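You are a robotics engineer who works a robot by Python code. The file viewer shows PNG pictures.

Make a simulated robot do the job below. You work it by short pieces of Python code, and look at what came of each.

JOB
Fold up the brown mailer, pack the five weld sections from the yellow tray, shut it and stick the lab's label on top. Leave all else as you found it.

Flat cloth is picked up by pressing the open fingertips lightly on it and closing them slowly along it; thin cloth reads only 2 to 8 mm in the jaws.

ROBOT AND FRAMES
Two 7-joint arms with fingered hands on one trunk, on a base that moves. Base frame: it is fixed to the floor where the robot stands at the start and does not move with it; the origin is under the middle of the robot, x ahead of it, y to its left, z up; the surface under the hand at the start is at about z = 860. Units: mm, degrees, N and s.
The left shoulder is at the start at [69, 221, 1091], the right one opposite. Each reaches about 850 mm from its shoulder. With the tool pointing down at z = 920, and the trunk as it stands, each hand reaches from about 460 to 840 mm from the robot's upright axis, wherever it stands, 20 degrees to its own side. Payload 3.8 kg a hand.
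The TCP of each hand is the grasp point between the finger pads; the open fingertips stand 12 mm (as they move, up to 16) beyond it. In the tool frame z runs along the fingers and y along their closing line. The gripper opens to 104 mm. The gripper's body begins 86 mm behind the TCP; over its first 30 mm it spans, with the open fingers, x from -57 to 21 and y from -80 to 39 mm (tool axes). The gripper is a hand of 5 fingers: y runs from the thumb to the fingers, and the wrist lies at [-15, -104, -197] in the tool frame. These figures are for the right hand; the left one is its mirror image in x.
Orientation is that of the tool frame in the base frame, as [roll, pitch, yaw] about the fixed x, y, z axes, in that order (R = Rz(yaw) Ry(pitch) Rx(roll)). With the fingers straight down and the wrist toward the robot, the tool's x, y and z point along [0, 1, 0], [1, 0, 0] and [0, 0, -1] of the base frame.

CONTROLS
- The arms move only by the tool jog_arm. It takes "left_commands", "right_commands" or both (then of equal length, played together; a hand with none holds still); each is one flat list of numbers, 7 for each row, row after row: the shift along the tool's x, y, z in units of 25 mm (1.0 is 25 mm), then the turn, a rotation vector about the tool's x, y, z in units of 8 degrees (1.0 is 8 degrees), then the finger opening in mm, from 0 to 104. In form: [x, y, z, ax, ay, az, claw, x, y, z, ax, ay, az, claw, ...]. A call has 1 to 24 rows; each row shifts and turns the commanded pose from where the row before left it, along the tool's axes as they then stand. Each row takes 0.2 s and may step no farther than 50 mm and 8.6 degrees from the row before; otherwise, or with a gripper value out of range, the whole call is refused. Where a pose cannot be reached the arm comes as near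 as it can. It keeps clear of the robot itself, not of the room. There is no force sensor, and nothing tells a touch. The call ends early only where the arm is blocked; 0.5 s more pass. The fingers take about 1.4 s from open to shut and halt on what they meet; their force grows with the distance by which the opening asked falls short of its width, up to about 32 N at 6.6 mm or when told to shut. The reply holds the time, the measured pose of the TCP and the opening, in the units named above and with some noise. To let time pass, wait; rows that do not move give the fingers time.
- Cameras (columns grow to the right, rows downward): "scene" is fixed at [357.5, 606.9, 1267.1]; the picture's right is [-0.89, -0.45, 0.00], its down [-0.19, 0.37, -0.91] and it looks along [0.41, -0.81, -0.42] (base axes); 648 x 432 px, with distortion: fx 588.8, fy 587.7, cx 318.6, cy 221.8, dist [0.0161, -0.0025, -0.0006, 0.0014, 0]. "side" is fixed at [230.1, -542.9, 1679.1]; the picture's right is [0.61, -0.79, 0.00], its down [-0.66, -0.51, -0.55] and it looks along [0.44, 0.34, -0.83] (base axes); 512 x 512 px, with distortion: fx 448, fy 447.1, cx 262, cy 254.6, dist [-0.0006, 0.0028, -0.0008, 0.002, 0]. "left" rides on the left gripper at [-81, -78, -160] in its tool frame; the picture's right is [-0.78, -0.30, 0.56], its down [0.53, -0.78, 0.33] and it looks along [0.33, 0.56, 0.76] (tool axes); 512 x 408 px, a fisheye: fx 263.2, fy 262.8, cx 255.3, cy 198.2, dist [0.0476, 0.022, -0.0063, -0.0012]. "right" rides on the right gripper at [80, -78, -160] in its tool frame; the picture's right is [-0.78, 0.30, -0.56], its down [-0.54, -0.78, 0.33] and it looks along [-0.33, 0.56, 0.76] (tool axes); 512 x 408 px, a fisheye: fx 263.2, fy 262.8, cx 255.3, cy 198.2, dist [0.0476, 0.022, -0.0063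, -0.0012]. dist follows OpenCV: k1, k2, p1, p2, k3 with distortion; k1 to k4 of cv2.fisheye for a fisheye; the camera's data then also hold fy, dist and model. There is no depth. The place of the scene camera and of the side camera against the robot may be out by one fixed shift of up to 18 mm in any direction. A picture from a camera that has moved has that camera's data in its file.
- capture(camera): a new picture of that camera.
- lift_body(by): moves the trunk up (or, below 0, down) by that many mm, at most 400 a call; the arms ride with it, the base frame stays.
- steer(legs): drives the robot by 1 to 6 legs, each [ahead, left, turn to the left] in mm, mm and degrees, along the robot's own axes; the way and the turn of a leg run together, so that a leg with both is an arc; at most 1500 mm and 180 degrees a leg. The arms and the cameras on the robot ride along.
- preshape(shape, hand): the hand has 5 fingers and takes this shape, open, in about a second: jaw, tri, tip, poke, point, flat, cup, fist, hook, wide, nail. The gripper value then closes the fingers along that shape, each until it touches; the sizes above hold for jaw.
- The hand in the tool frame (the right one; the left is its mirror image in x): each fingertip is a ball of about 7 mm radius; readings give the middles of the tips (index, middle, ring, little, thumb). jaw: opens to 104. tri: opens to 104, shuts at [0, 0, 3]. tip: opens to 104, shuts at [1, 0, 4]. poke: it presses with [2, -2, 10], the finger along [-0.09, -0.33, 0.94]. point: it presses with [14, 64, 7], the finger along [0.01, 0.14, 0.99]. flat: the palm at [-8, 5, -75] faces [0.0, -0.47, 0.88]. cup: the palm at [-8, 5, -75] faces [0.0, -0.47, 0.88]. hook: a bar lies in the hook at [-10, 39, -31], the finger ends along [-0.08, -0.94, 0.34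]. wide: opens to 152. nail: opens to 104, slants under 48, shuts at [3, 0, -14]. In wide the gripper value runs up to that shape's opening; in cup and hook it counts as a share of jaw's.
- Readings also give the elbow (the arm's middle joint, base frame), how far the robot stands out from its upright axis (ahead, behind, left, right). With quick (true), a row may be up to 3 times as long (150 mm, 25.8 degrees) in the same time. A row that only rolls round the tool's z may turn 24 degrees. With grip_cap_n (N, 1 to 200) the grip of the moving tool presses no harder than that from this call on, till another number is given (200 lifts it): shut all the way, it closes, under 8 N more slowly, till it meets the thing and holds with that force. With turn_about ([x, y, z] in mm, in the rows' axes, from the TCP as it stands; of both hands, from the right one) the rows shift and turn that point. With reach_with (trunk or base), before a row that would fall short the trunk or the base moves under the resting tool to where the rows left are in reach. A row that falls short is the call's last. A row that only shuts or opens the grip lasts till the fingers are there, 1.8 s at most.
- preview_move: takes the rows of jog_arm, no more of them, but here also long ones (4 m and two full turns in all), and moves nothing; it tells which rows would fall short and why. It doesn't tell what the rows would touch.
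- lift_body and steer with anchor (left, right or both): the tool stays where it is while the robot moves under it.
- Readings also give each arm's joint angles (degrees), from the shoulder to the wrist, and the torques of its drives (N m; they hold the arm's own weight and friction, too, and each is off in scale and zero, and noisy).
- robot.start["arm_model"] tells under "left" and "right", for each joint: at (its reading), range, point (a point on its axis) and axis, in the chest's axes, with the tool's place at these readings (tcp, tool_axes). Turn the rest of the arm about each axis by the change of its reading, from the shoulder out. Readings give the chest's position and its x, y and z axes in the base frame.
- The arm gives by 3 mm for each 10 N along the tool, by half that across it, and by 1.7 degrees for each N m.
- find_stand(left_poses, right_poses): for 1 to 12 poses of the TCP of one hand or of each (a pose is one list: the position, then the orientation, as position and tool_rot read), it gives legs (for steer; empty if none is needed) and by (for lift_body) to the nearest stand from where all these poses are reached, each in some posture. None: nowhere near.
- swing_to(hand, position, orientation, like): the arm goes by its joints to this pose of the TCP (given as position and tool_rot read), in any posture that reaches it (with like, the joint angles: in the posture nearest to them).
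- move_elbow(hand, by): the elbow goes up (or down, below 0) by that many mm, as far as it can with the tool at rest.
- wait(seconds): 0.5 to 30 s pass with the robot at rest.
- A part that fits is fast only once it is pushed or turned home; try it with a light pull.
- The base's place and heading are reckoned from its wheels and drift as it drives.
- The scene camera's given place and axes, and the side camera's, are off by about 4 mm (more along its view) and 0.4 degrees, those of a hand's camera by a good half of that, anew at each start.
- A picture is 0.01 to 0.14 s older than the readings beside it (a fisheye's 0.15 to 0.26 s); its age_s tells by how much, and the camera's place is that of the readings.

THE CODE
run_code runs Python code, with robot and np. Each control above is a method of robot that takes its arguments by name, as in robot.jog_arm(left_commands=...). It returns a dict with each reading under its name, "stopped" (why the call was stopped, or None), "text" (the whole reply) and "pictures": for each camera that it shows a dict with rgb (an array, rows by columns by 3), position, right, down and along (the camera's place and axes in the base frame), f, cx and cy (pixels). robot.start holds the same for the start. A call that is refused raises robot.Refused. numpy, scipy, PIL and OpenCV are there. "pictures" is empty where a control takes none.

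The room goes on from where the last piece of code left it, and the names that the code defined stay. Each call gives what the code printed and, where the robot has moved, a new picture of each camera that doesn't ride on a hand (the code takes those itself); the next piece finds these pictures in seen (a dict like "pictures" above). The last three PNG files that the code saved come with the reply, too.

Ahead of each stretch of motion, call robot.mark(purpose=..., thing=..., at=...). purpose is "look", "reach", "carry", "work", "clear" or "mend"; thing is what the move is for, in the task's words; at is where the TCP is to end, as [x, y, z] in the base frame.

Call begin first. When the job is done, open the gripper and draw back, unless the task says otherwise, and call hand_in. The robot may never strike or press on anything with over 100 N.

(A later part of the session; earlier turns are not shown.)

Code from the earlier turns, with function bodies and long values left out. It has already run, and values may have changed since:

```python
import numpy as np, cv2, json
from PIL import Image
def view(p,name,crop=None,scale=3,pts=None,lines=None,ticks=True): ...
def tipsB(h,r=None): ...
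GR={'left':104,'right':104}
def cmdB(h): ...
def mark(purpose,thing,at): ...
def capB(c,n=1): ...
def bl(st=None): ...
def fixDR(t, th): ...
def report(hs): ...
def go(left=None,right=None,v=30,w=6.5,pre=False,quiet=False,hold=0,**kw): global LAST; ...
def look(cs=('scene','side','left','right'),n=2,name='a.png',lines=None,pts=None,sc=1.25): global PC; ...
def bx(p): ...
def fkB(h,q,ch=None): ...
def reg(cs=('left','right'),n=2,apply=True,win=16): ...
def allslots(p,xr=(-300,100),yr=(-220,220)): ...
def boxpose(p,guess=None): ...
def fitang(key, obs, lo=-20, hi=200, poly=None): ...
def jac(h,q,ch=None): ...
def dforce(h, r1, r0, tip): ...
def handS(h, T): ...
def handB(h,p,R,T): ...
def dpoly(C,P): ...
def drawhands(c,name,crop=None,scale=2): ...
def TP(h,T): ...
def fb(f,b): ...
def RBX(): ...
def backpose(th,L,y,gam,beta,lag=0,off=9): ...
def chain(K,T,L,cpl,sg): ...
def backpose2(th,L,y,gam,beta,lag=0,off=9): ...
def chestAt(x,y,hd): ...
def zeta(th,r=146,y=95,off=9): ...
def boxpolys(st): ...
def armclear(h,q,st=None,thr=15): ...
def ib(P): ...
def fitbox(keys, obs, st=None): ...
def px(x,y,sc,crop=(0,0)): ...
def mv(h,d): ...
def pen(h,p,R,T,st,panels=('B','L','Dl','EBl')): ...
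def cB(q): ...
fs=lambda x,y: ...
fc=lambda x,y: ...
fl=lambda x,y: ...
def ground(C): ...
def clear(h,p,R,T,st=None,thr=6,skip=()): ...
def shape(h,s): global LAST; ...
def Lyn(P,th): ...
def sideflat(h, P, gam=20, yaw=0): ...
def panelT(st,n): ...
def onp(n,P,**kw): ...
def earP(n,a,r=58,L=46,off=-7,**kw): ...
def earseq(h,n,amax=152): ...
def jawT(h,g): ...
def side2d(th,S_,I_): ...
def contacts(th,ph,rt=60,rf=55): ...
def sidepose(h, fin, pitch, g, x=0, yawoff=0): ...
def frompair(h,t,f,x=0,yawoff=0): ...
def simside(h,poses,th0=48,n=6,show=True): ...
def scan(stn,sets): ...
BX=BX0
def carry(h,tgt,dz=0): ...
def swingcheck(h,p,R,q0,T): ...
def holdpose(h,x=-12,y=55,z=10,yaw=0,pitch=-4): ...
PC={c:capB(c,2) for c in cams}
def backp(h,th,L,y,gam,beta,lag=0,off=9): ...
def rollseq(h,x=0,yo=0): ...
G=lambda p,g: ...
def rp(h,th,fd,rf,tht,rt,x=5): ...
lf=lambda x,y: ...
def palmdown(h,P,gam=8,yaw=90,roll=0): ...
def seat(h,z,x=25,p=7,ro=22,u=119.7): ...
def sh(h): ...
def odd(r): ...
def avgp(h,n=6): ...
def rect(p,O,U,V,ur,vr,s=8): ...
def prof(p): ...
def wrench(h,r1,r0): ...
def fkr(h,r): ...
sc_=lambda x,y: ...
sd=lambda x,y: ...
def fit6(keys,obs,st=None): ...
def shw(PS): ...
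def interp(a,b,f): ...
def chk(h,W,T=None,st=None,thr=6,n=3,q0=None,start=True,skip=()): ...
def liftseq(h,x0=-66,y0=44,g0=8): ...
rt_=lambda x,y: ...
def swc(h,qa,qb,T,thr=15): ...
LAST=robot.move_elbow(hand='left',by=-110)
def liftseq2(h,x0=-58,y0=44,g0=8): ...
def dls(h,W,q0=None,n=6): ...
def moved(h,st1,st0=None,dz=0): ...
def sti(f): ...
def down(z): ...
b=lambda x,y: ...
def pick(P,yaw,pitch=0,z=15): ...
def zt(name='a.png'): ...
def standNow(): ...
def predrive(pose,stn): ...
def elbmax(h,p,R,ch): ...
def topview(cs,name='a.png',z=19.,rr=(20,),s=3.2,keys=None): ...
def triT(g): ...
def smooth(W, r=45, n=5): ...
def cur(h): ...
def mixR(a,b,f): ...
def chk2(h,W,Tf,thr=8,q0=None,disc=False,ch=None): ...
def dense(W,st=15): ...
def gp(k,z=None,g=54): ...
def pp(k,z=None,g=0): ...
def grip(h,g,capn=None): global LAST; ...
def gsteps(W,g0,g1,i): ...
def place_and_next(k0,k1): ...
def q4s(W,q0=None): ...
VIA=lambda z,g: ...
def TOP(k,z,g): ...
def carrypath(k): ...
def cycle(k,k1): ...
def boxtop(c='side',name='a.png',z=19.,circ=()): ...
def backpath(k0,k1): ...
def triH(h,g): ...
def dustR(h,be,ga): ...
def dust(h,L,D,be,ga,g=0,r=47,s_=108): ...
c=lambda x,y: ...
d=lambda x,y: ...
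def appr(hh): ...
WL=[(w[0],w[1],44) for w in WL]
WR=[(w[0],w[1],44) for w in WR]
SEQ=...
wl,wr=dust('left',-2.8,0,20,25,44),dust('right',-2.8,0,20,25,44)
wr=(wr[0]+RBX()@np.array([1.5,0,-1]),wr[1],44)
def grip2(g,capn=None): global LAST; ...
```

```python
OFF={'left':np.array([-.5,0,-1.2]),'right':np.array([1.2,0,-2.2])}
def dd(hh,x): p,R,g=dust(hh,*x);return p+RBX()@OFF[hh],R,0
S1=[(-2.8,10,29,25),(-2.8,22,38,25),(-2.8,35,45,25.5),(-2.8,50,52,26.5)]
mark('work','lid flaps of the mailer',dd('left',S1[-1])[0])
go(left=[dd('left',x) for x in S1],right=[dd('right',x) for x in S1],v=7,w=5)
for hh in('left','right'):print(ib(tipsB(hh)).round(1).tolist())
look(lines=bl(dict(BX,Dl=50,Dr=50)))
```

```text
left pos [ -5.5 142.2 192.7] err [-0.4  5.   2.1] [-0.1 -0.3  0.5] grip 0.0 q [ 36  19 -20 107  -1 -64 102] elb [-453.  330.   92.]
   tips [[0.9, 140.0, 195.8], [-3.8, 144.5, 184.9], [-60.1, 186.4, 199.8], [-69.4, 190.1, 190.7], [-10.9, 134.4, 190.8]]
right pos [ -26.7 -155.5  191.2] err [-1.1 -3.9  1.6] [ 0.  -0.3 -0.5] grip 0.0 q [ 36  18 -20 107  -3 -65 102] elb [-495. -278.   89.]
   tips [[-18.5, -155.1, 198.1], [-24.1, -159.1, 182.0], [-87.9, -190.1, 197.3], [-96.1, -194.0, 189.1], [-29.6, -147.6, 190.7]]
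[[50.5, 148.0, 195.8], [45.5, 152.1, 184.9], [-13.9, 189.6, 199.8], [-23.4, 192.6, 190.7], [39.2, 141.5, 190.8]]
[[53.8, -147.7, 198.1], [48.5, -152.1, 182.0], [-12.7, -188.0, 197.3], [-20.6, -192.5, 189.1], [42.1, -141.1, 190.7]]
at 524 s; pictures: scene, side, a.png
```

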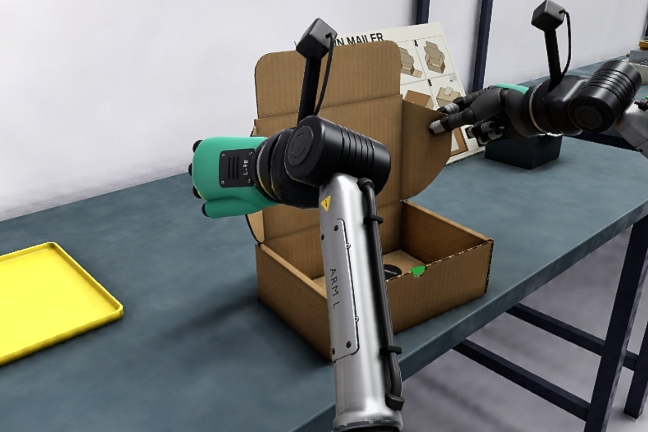

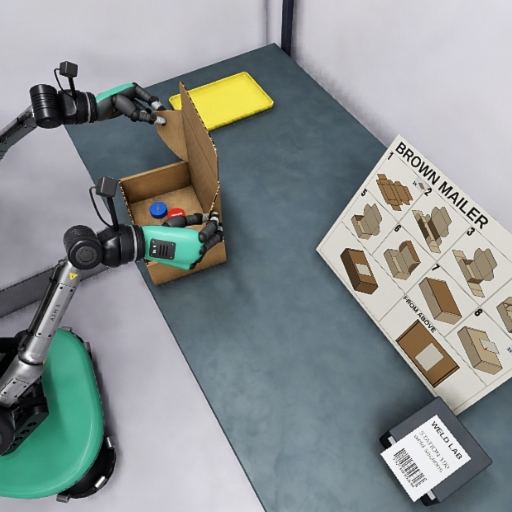

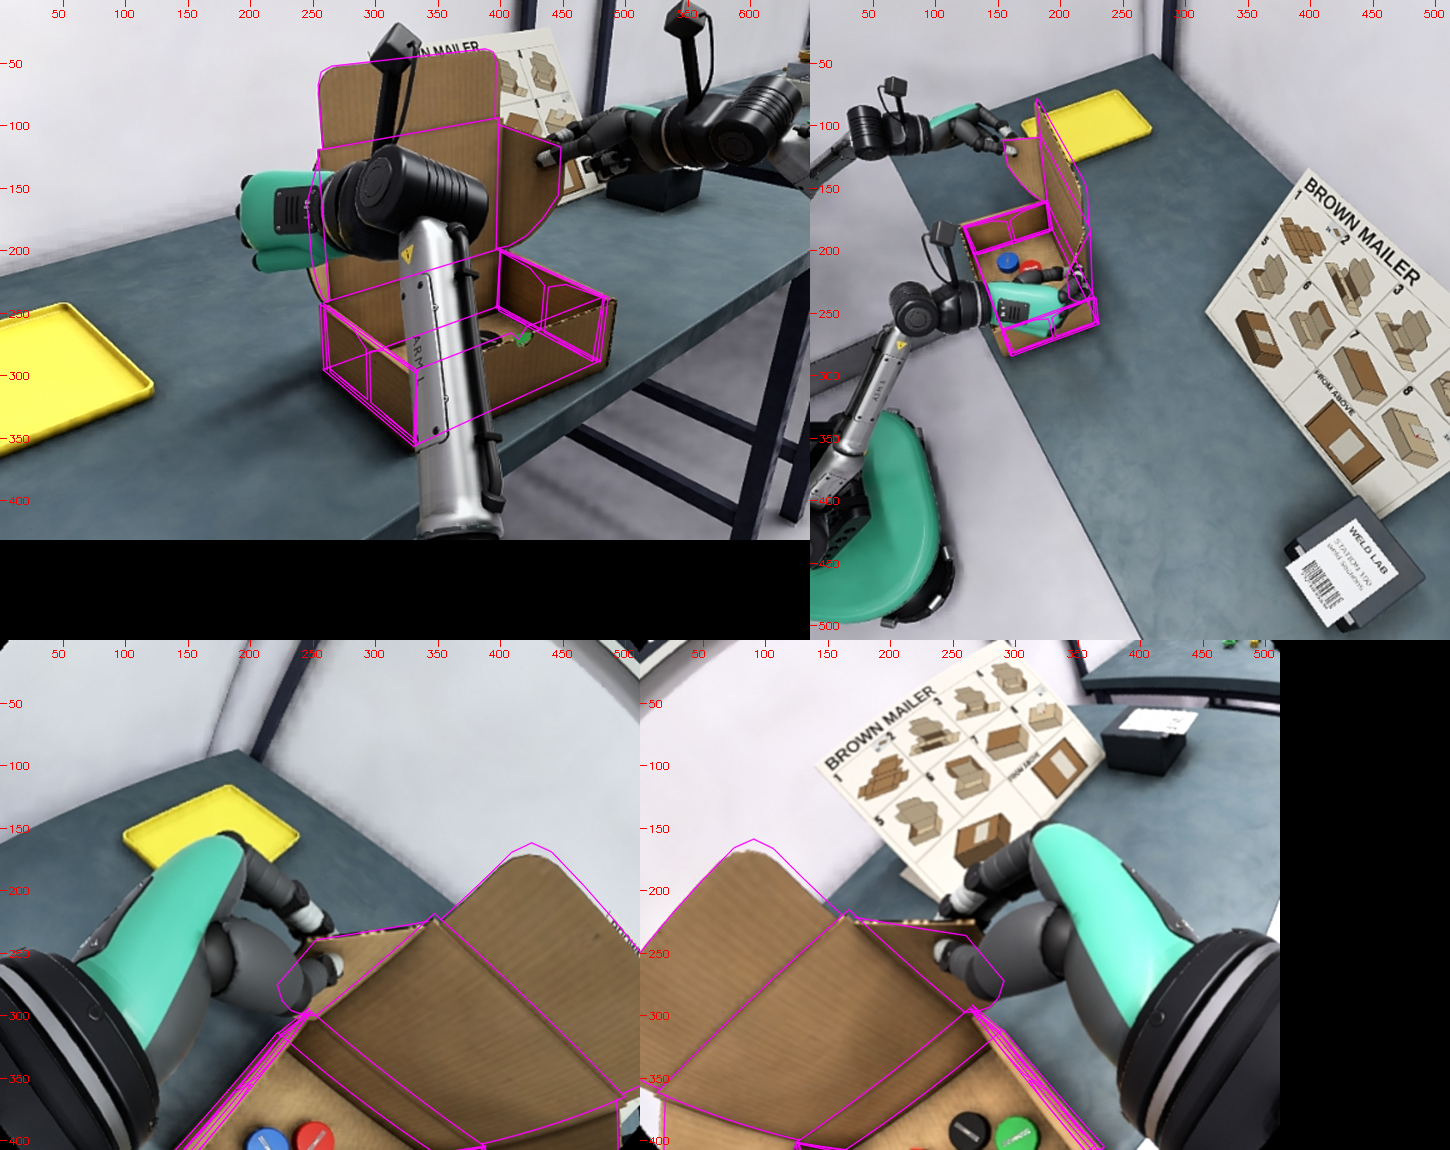

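```python
def dd(hh,x,e=0): p,R,g=dust(hh,*x);return p+RBX()@(OFF[hh]+[0,-e if hh=='left' else e,0]),R,0
S2=[((-2.8,66,58,27.5),2),((-2,82,62,29),4),((0,96,65,30),5)]
mark('work','lid flaps of the mailer',dd('left',*S2[-1])[0])
go(left=[dd('left',*x) for x in S2],right=[dd('right',*x) for x in S2],v=8,w=4)
for hh in('left','right'):print(ib(tipsB(hh)).round(1).tolist())
look(lines=bl(dict(BX,Dl=92,Dr=92,L=0)))
```

```text
left pos [-23.  106.8 191.3] err [1.6 9.1 2.1] [ 0.1 -0.3  2.2] grip 0.0 q [ 42  13 -32 105 -20 -83 117] elb [-425.  289.  104.]
   tips [[-12.5, 107.4, 198.8], [-23.0, 110.3, 182.1], [-86.6, 135.4, 202.8], [-97.0, 136.8, 194.3], [-24.8, 95.8, 191.2]]
right pos [ -39.7 -120.   195.6] err [ -0.9 -10.4   7.4] [-0.1 -1.  -2.1] grip 2.8 q [ 42  12 -32 105 -21 -84 117] elb [-467. -246.  100.]
   tips [[-31.0, -124.8, 200.1], [-40.6, -124.2, 182.7], [-107.2, -137.9, 205.2], [-116.6, -139.7, 197.5], [-39.6, -111.5, 195.1]]
[[39.7, 114.4, 198.8], [28.9, 116.5, 182.1], [-36.3, 136.7, 202.8], [-46.8, 137.3, 194.3], [28.2, 101.9, 191.2]]
[[39.0, -118.5, 200.1], [29.4, -118.6, 182.7], [-36.0, -137.4, 205.2], [-45.2, -139.9, 197.5], [29.5, -105.8, 195.1]]
at 526 s; pictures: scene, side, a.png
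```

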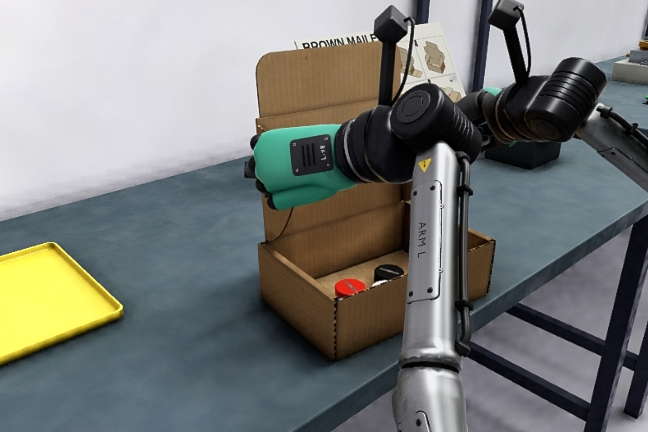

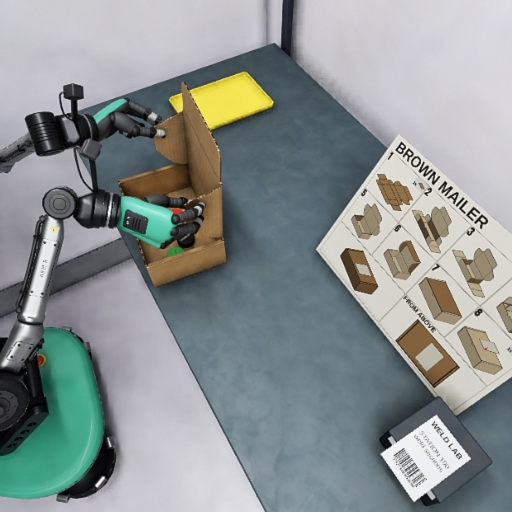

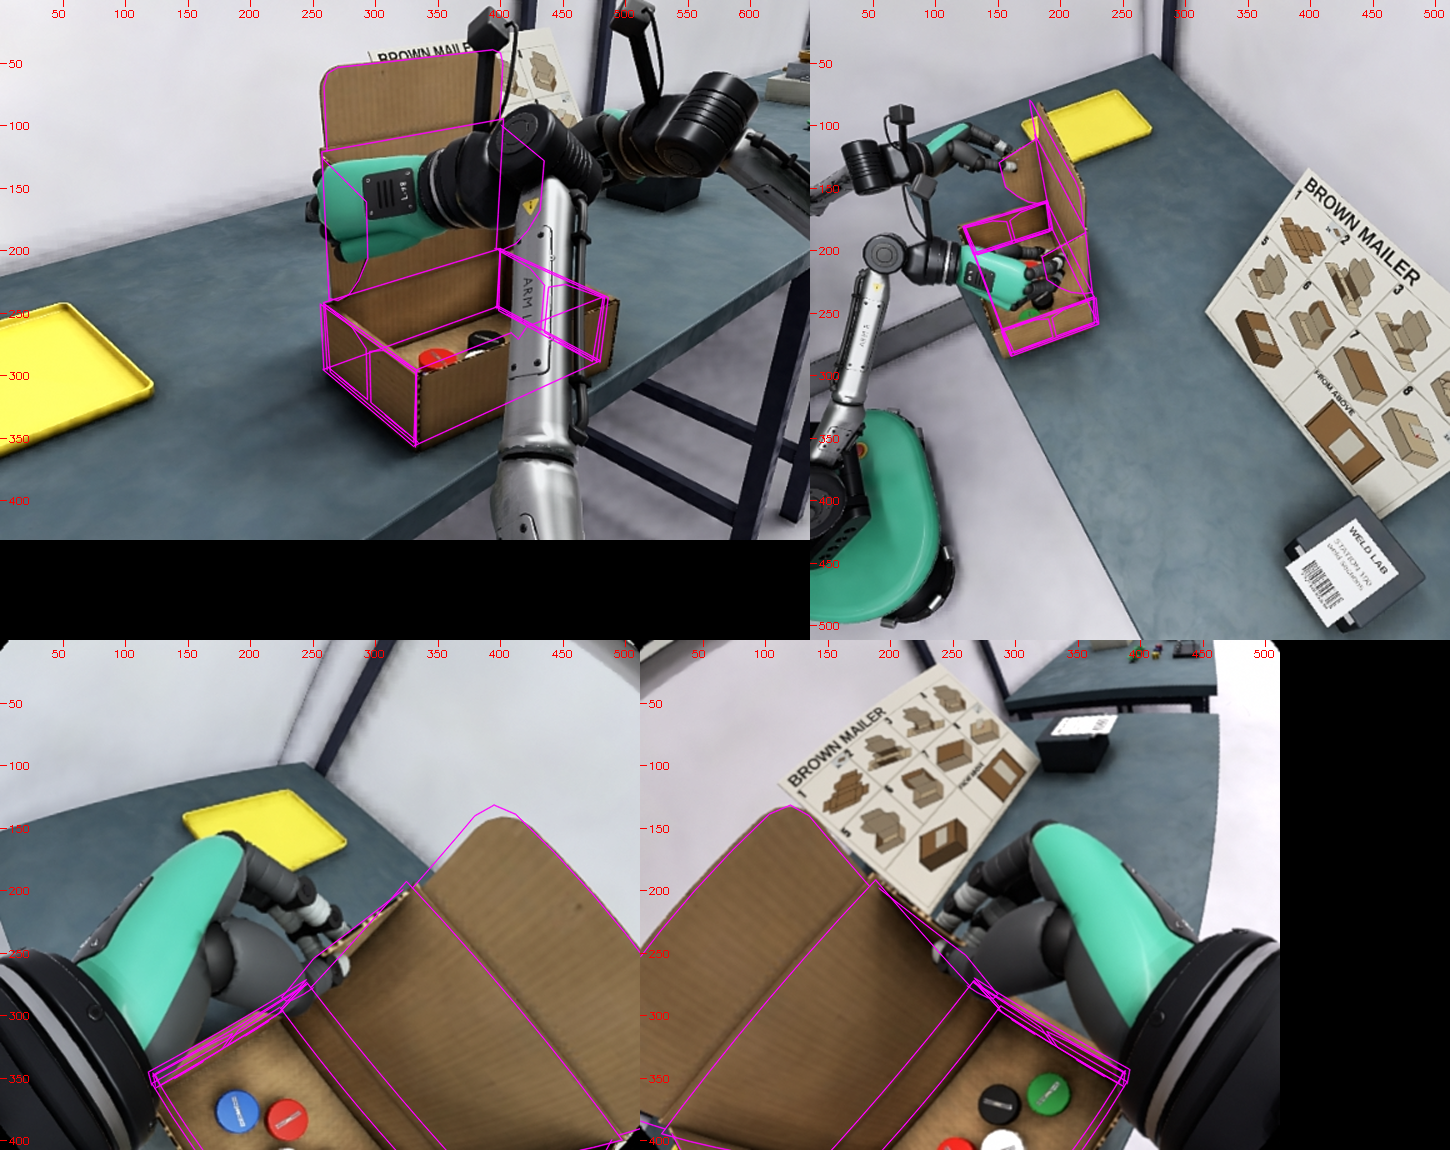

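```python
PC['side']=capB('side',4);PC['left']=capB('left',4);PC['right']=capB('right',4);PC['scene']=capB('scene',4)
view(G(PC['side'],.8),'a.png',(105,70,245,300),5)
Image.fromarray(np.concatenate([view(G(PC['left'],.6),None,(100,160,360,400),3),view(G(PC['right'],.6),None,(160,160,420,400),3)],1)).save('b.png')
view(G(PC['scene'],.7),'c.png',(240,100,510,370),3.5)
```

```text
at 526 s; pictures: a.png, b.png, c.png
```

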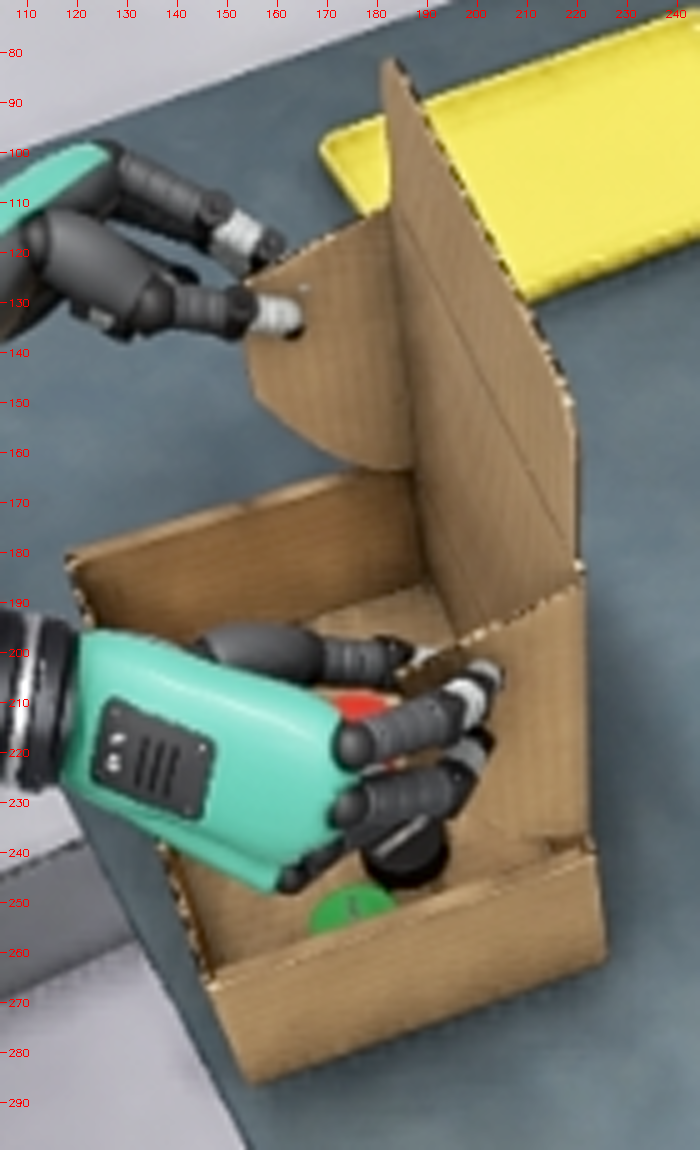

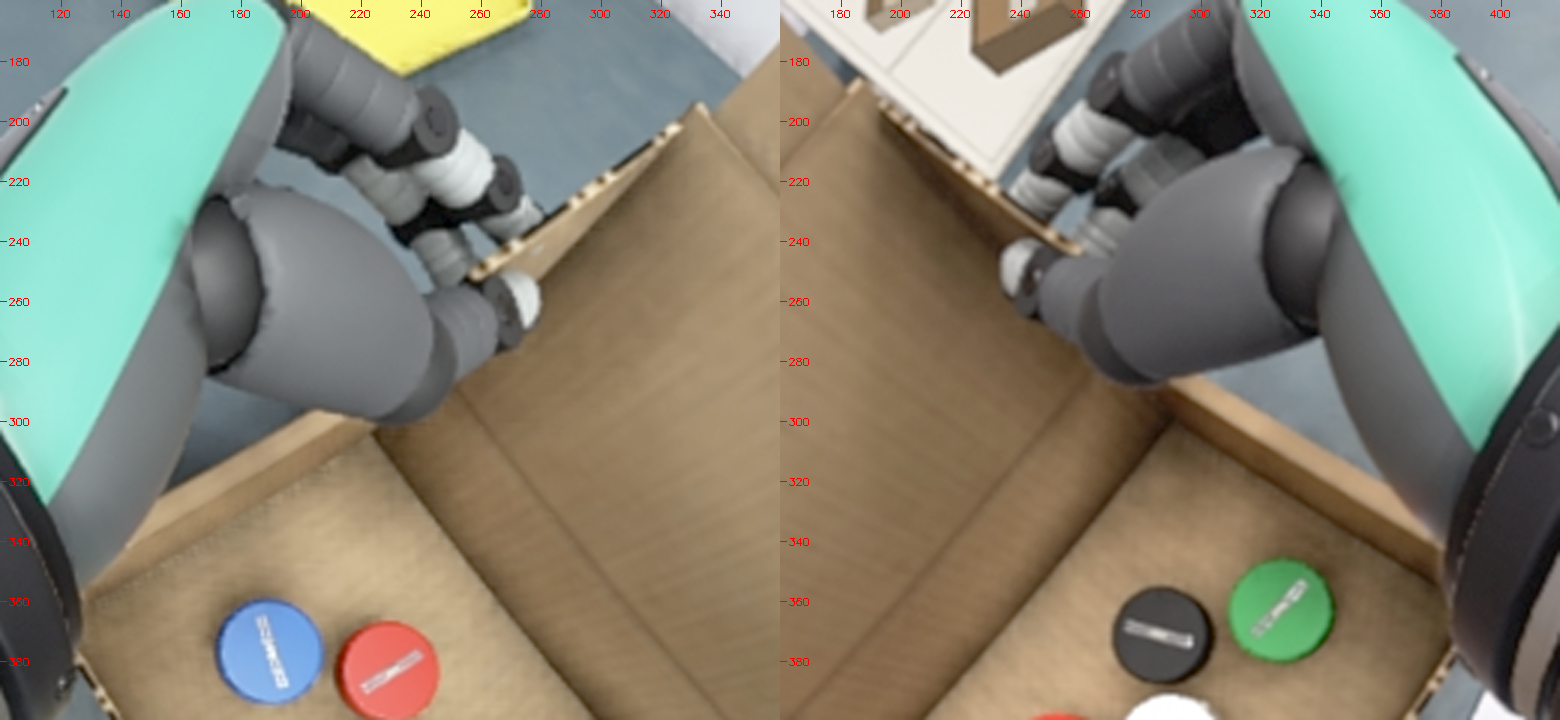

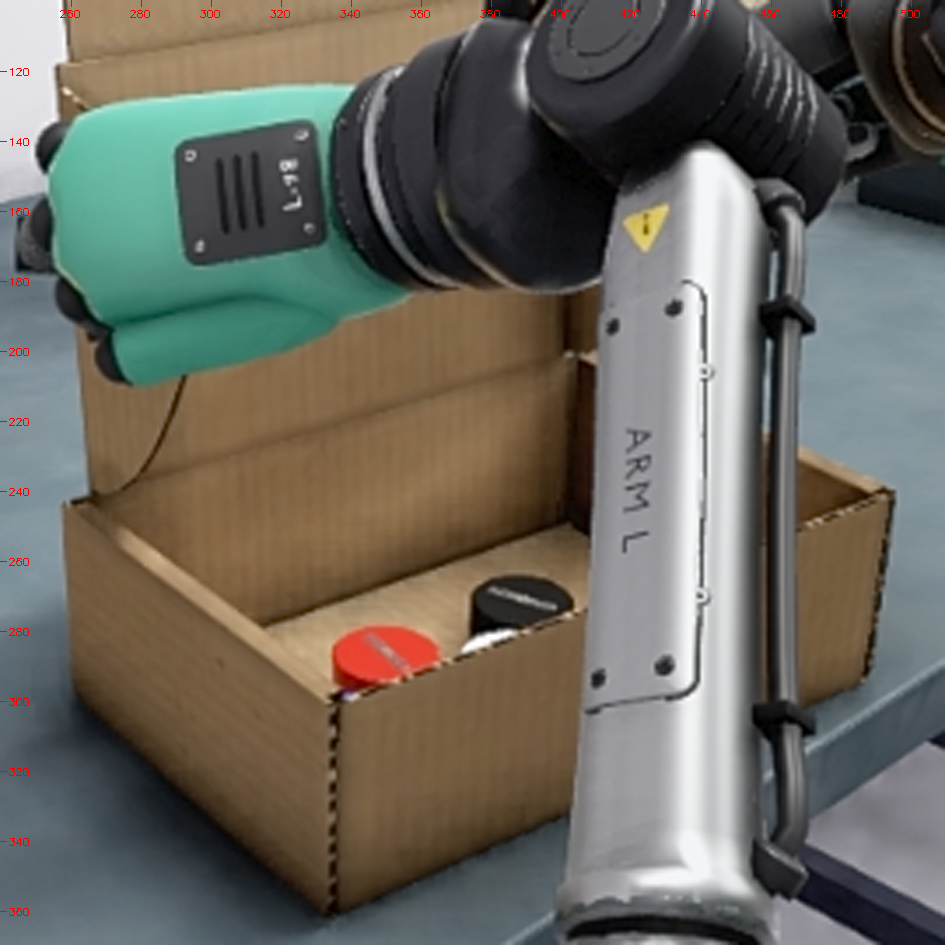

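```python
a=lambda x,y:px(x,y,3.5,(240,100));b=lambda x,y:px(x,y,5,(105,70));c=lambda x,y:px(x,y,3,(100,160));d=lambda x,y:px(x-780,y,3,(160,160))
obs=[('side',b(253,1085),'Or',0),('side',b(606,958),'Or',3),('side',b(208,990),'Or',1),('side',b(594,855),'Or',2),('side',b(68,560),'Ol',1),('side',b(580,570),'L',1),('side',b(248,280),'Dl',5),('side',b(256,396),'Dl',4),('side',b(398,677),'Dr',5),('side',b(386,208),'Dl',6),
('scene',a(331,914),'Ol',0),('scene',a(331,700),'Ol',1),('scene',a(66,505),'Ol',2),('scene',a(76,692),'Ol',3),('scene',a(892,494),'Or',1),('scene',a(867,680),'Or',0),('scene',a(58,68),'L',2)]
st=fitbox(['x','y','yaw','L','Dl','Dr'],obs,dict(BX,zs=1.5,Dl=90,Dr=90))
sl=fitbox(['x','y','Dl'],[('left',c(474,274),'Dl',5),('left',c(682,124),'Dl',6),('left',c(700,104),'L',2)],st)
sr=fitbox(['x','y','Dr'],[('right',d(1080,249),'Dr',5),('right',d(878,102),'Dr',6),('right',d(858,83),'L',1)],st)
```

```text
{'x': -70.0, 'y': -3.9, 'yaw': -5.7, 'L': -4.6, 'Dl': 93.5, 'Dr': 91.4} res [-0.4 -0.   0.3  0.7  0.7 -0.4  0.2  0.9  0.5 -0.7  0.7  0.8 -2.   2.1
 -0.5 -0.8  0.2 -0.1  1.7 -0.9 -0.6  0.4 -0.2  1.7  0.7  0.5  0.6 -0.1
 -0.5 -0.1 -0.4 -0.5 -0.   0.6]
{'x': -70.8, 'y': -5.5, 'Dl': 92.1} res [ 0.4 -0.3 -0.  -0.1 -0.6  0.7]
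{'x': -66.5, 'y': -3.5, 'Dr': 90.4} res [-0.6 -0.5 -0.3  0.2  1.3  0.7]
at 526 s; pictures: none, as the robot has not moved
```

```python
BX.update(x=-69,y=-4,yaw=-5.6,L=-4.6,Dl=92.5,Dr=91)
OFF={'left':np.array([-.5,0,-1.5]),'right':np.array([0,0,-1.])}
S3=[((4,96,65,29),7),((14,96,65,28),7),((23,96,65,28),7),((32,96,65,28),7)]
for hh in('left','right'):
    print(ib(cmdB(hh)[0]).round(1),ib(dd(hh,*S3[0])[0]).round(1))
    for L,ga in((32,28),(42,29),(50,31)):
        p,R,_=dust(hh,L,91,65,ga);print(L,clear(hh,p,R,triH(hh,3),dict(BX,L=L,Dl=90,Dr=90),18,skip=('Dl','Dr')))
mark('work','lid of the mailer',dd('left',*S3[-1])[0])
go(left=[dd('left',*x) for x in S3],right=[dd('right',*x) for x in S3],v=9,w=4)
for hh in('left','right'):print(ib(tipsB(hh)).round(1).tolist())
look(lines=bl(dict(BX,Dl=92,Dr=92,L=30)))
```

```text
[ 34.3 105.6 189.2] [ 20.9 102.  185.3]
32 
42 
50 little2/Ol:17 little3/Ol:17 little2/F:18
[  40.4 -102.2  188.2] [  21.4 -102.   185.8]
32 
42 
50 little2/Or:17 little3/Or:17 little2/F:18
left pos [-83.4 108.5 155.8] err [-2.6  8.9  8.2] [-0.2 -1.5  1.7] grip 0.0 q [ 29  18 -34 117 -25 -81 122] elb [-484.  320.   70.]
   tips [[-73.0, 110.9, 161.9], [-80.3, 113.2, 146.9], [-146.5, 139.2, 163.4], [-156.5, 140.8, 154.3], [-88.0, 99.1, 153.1]]
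right pos [-104.9 -108.6  156.1] err [-4.7 -5.2  8. ] [ 0.  -1.1 -2. ] grip 4.2 q [ 30  16 -36 117 -28 -85 123] elb [-520. -259.   70.]
   tips [[-96.8, -114.1, 158.8], [-103.0, -114.5, 148.0], [-173.0, -125.3, 163.1], [-182.1, -126.8, 155.1], [-105.8, -99.9, 153.9]]
[[-15.2, 113.9, 161.9], [-22.7, 115.5, 146.9], [-91.1, 134.9, 163.4], [-101.2, 135.5, 154.3], [-29.0, 100.7, 153.1]]
[[-16.9, -112.3, 158.8], [-23.0, -113.3, 148.0], [-91.7, -130.8, 163.1], [-100.6, -133.2, 155.1], [-27.3, -99.0, 153.9]]
at 528 s; pictures: scene, side, a.png
```

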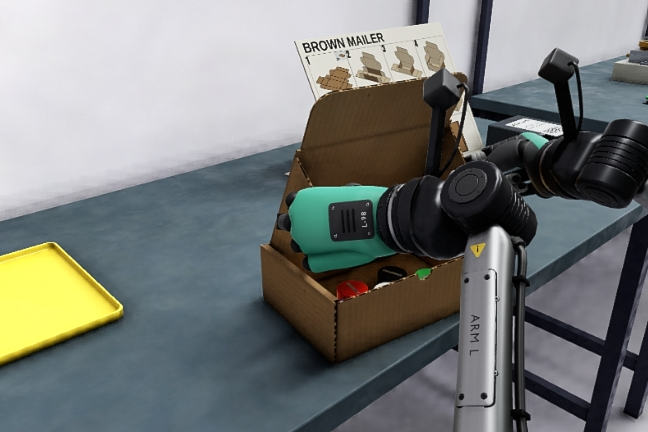

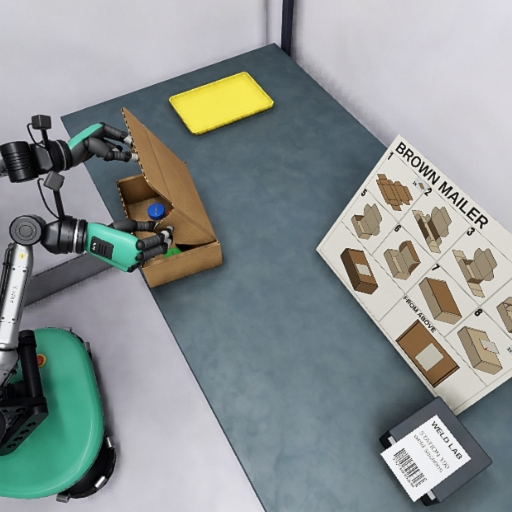

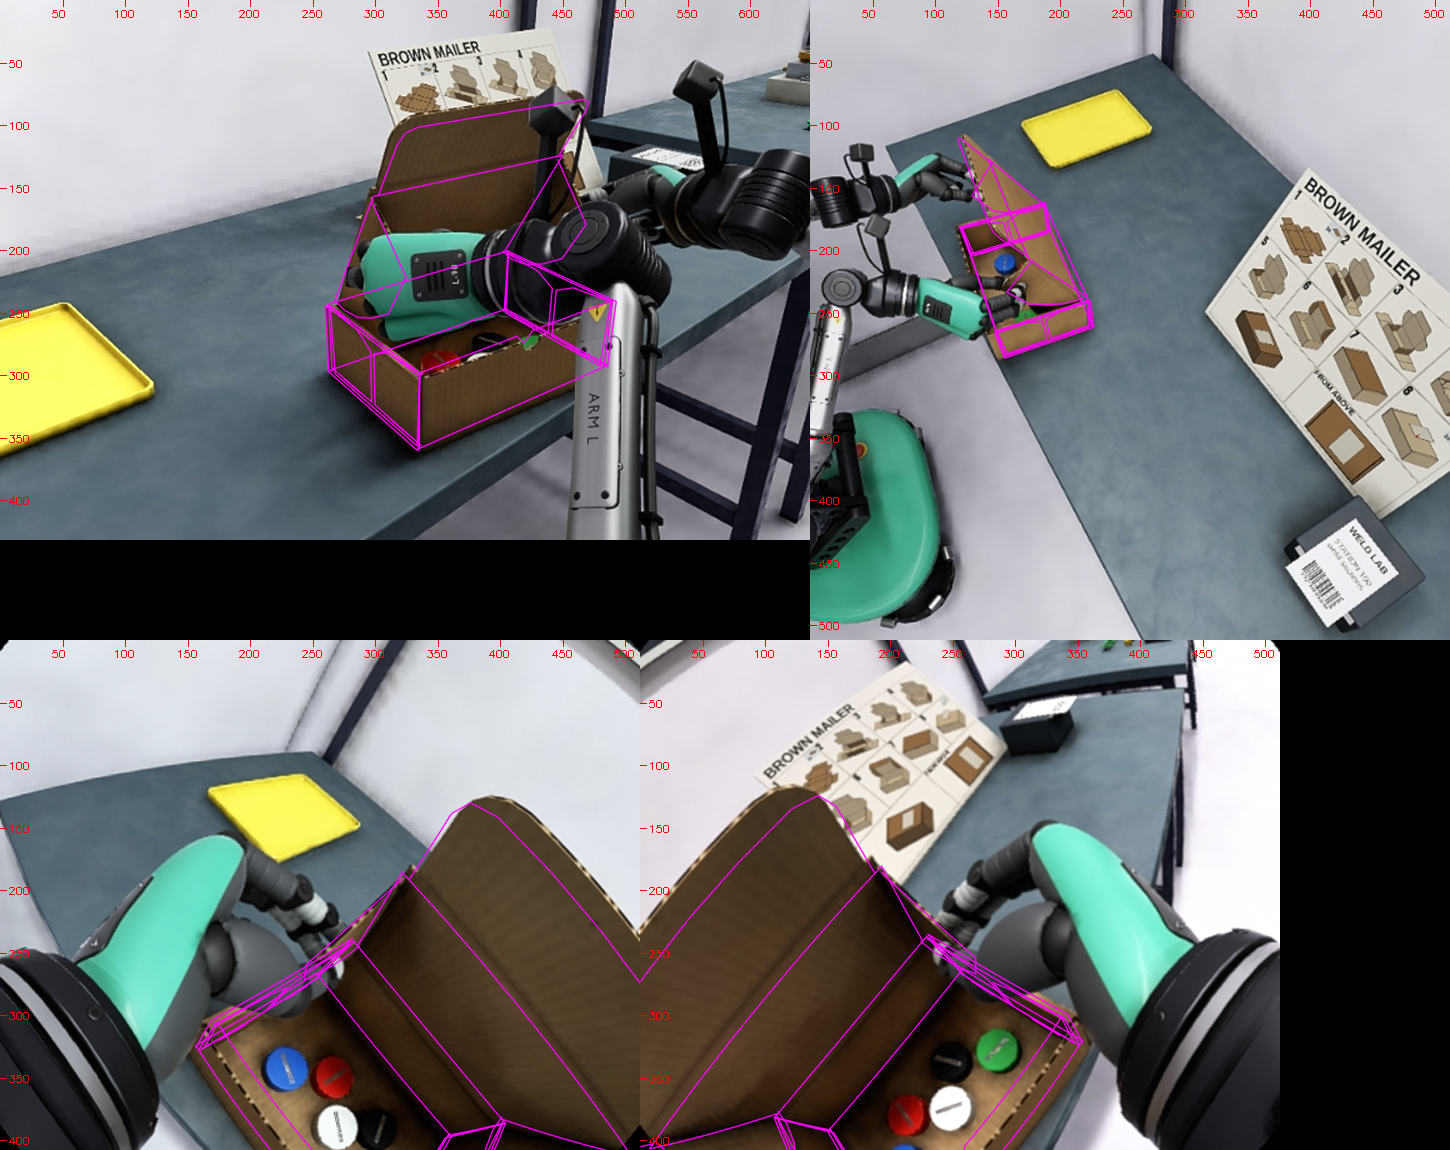

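```python
PC['side']=capB('side',4);PC['scene']=capB('scene',4)
view(G(PC['side'],.7),'a.png',(105,95,245,300),6)
view(G(PC['scene'],.6),'c.png',(250,130,400,370),5)
```

```text
at 528 s; pictures: a.png, c.png
```

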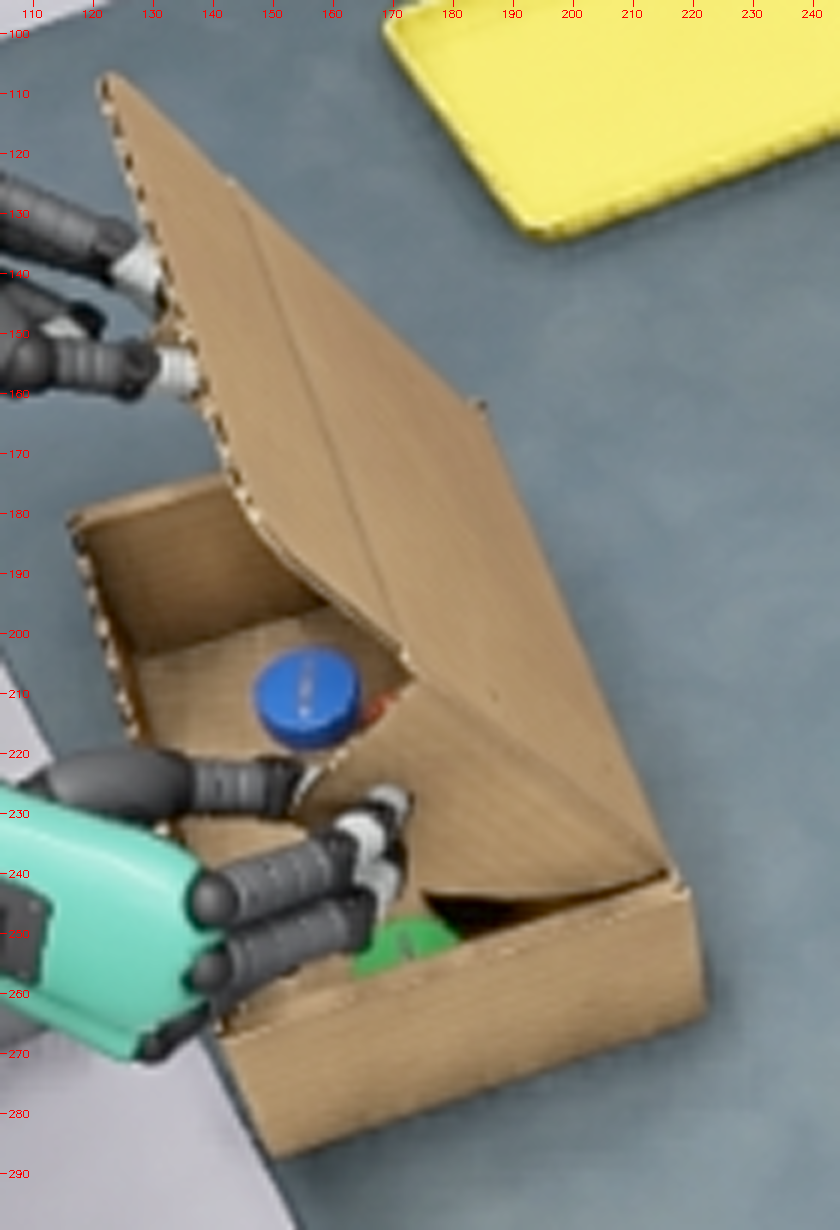

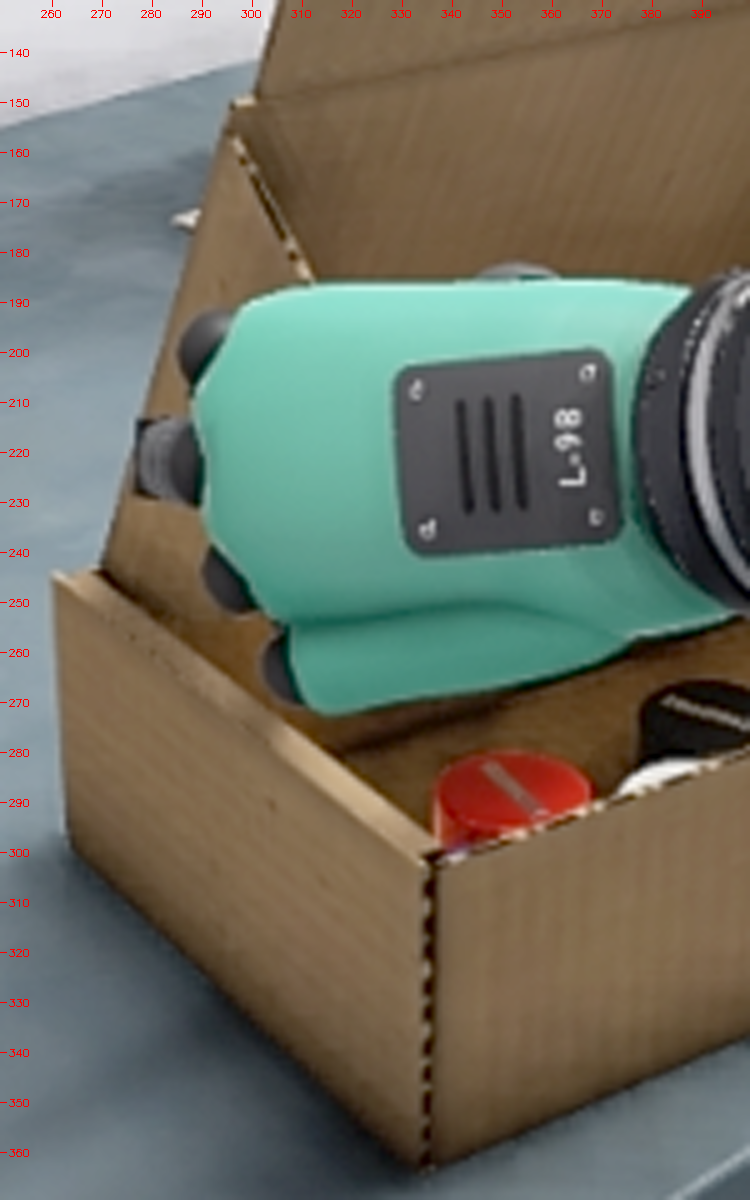

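```python
a=lambda x,y:px(x,y,5,(250,130));b=lambda x,y:px(x,y,6,(105,95))
obs=[('side',b(275,1158),'Or',0),('side',b(707,1014),'Or',3),('side',b(222,1046),'Or',1),('side',b(690,892),'Or',2),('side',b(70,520),'Ol',1),('side',b(418,676),'L',1),('side',b(232,180),'L',2),('side',b(424,891),'Dr',3),('side',b(296,810),'Dr',5),
('scene',a(428,1174),'Ol',0),('scene',a(428,866),'Ol',1),('scene',a(54,578),'Ol',2),('scene',a(68,846),'Ol',3),('scene',a(232,103),'L',2)]
st=fitbox(['x','y','yaw','L','Dr'],obs,dict(BX,zs=1.5,L=25))
BX.update({k:st[k] for k in('x','y','yaw','L')})
for hh in('left','right'):
    t=ib(tipsB(hh));m=((t[0]+t[1])/2+t[4])/2;Tl=np.linalg.inv(panelT(BX,'L'));u=(Tl@np.r_[m,1])[:3];print(hh,'s',round(u[0]-157.5,1),'r',round(u[2]-1.5,1),'y',round(u[1],1),'cmd',ib(cmdB(hh)[0]).round(1))
```

```text
{'x': -78.0, 'y': -2.7, 'yaw': -7.0, 'L': 26.2, 'Dr': 97.5} res [-1.  -0.2 -0.9  0.4 -0.4 -0.8 -0.9  0.4 -0.  -0.4 -1.1 -2.   0.3 -0.3
  8.6 -0.6 -2.  -0.5 -0.5  0.1 -0.1  1.4  1.9  0.5  1.7 -0.1 -0.3  0.7]
left s 108.1 r 53.8 y 106.9 cmd [-15.2 101.2 147.6]
right s 105.6 r 48.8 y -106.7 cmd [  -9.7 -102.7  148.1]
at 528 s; pictures: none, as the robot has not moved
```

```python
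SR={'left':(108,54),'right':(105.6,49)}
def d3(hh,L,ga,dx,dz,e=6.5):
    p,R,_=dust(hh,L,95,65,ga,r=SR[hh][1],s_=SR[hh][0]);return p+RBX()@np.array([dx,-e if hh=='left' else e,dz]),R,0
S4=[(33,28.5,8,-8),(41,29.5,11,-8),(48,31,13,-8)]
for hh in('left','right'): print([ib(d3(hh,*x)[0]).round(1).tolist() for x in S4])
mark('work','lid of the mailer',d3('left',*S4[-1])[0])
go(left=[d3('left',*x) for x in S4],right=[d3('right',*x) for x in S4],v=8,w=4)
for hh in('left','right'):print(ib(tipsB(hh)).round(1).tolist())
look(lines=bl(dict(BX,Dl=92,Dr=92,L=48)))
```

```text
[[-20.4, 102.7, 135.5], [-24.9, 102.7, 120.5], [-27.6, 102.6, 106.7]]
[[-14.9, -103.1, 136.2], [-19.5, -103.1, 122.0], [-22.5, -103.1, 108.8]]
left pos [-92.9 107.4 111. ] err [0.  4.9 4.3] [-0.3 -1.1  1.7] grip 0.0 q [ 25  20 -36 117 -25 -79 123] elb [-500.  332.   63.]
   tips [[-84.4, 107.9, 116.2], [-92.6, 109.7, 102.4], [-154.8, 139.4, 122.6], [-165.1, 141.4, 114.1], [-96.4, 96.0, 109.5]]
right pos [-115.1 -107.9  116. ] err [-2.2 -5.6  7.2] [ 0.1 -1.3 -1.4] grip 2.7 q [ 26  17 -38 116 -31 -85 126] elb [-533. -259.   61.]
   tips [[-107.2, -113.0, 119.8], [-115.6, -113.0, 106.4], [-183.1, -123.5, 126.3], [-192.6, -125.0, 118.7], [-117.0, -97.3, 113.8]]
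[[-19.8, 109.0, 116.2], [-28.2, 109.8, 102.4], [-93.5, 131.6, 122.6], [-104.0, 132.4, 114.1], [-30.2, 95.8, 109.5]]
[[-15.6, -113.1, 119.8], [-23.9, -114.0, 106.4], [-89.6, -132.7, 126.3], [-98.8, -135.3, 118.7], [-27.2, -98.7, 113.8]]
at 530 s; pictures: scene, side, a.png
```

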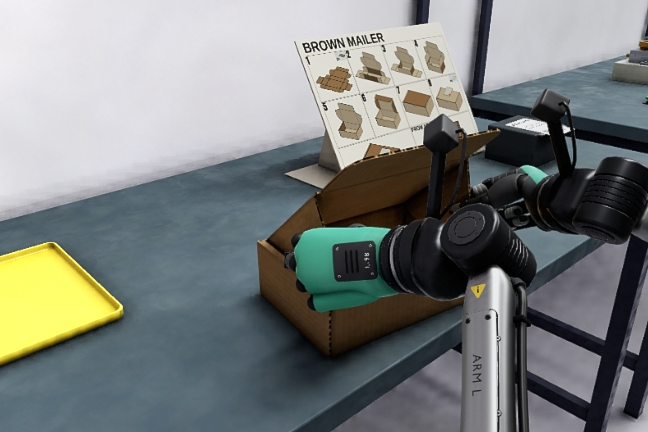

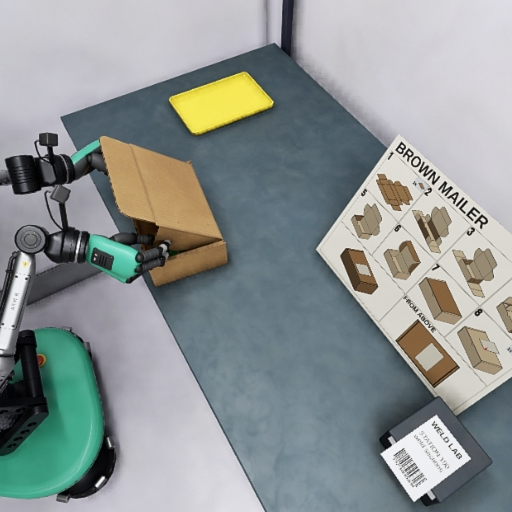

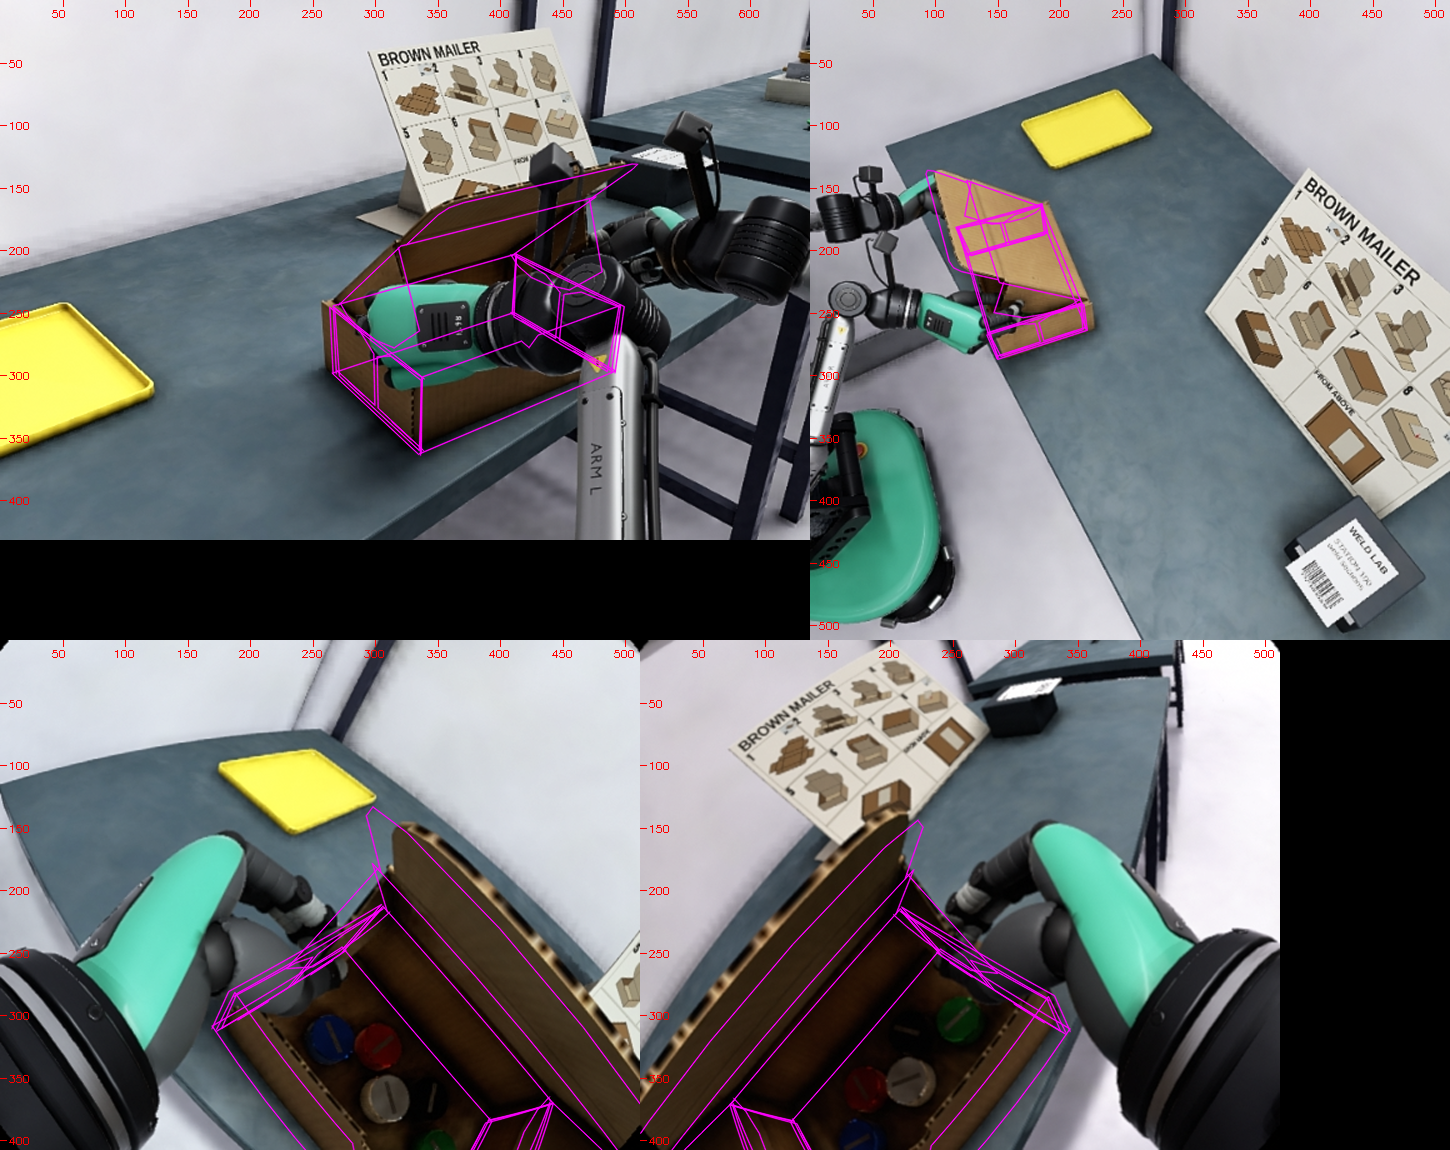

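```python
PC['side']=capB('side',4);PC['scene']=capB('scene',4)
view(G(PC['side'],.7),'a.png',(90,125,245,300),6)
view(G(PC['scene'],.6),'c.png',(250,120,510,370),4)
```

```text
at 530 s; pictures: a.png, c.png
```

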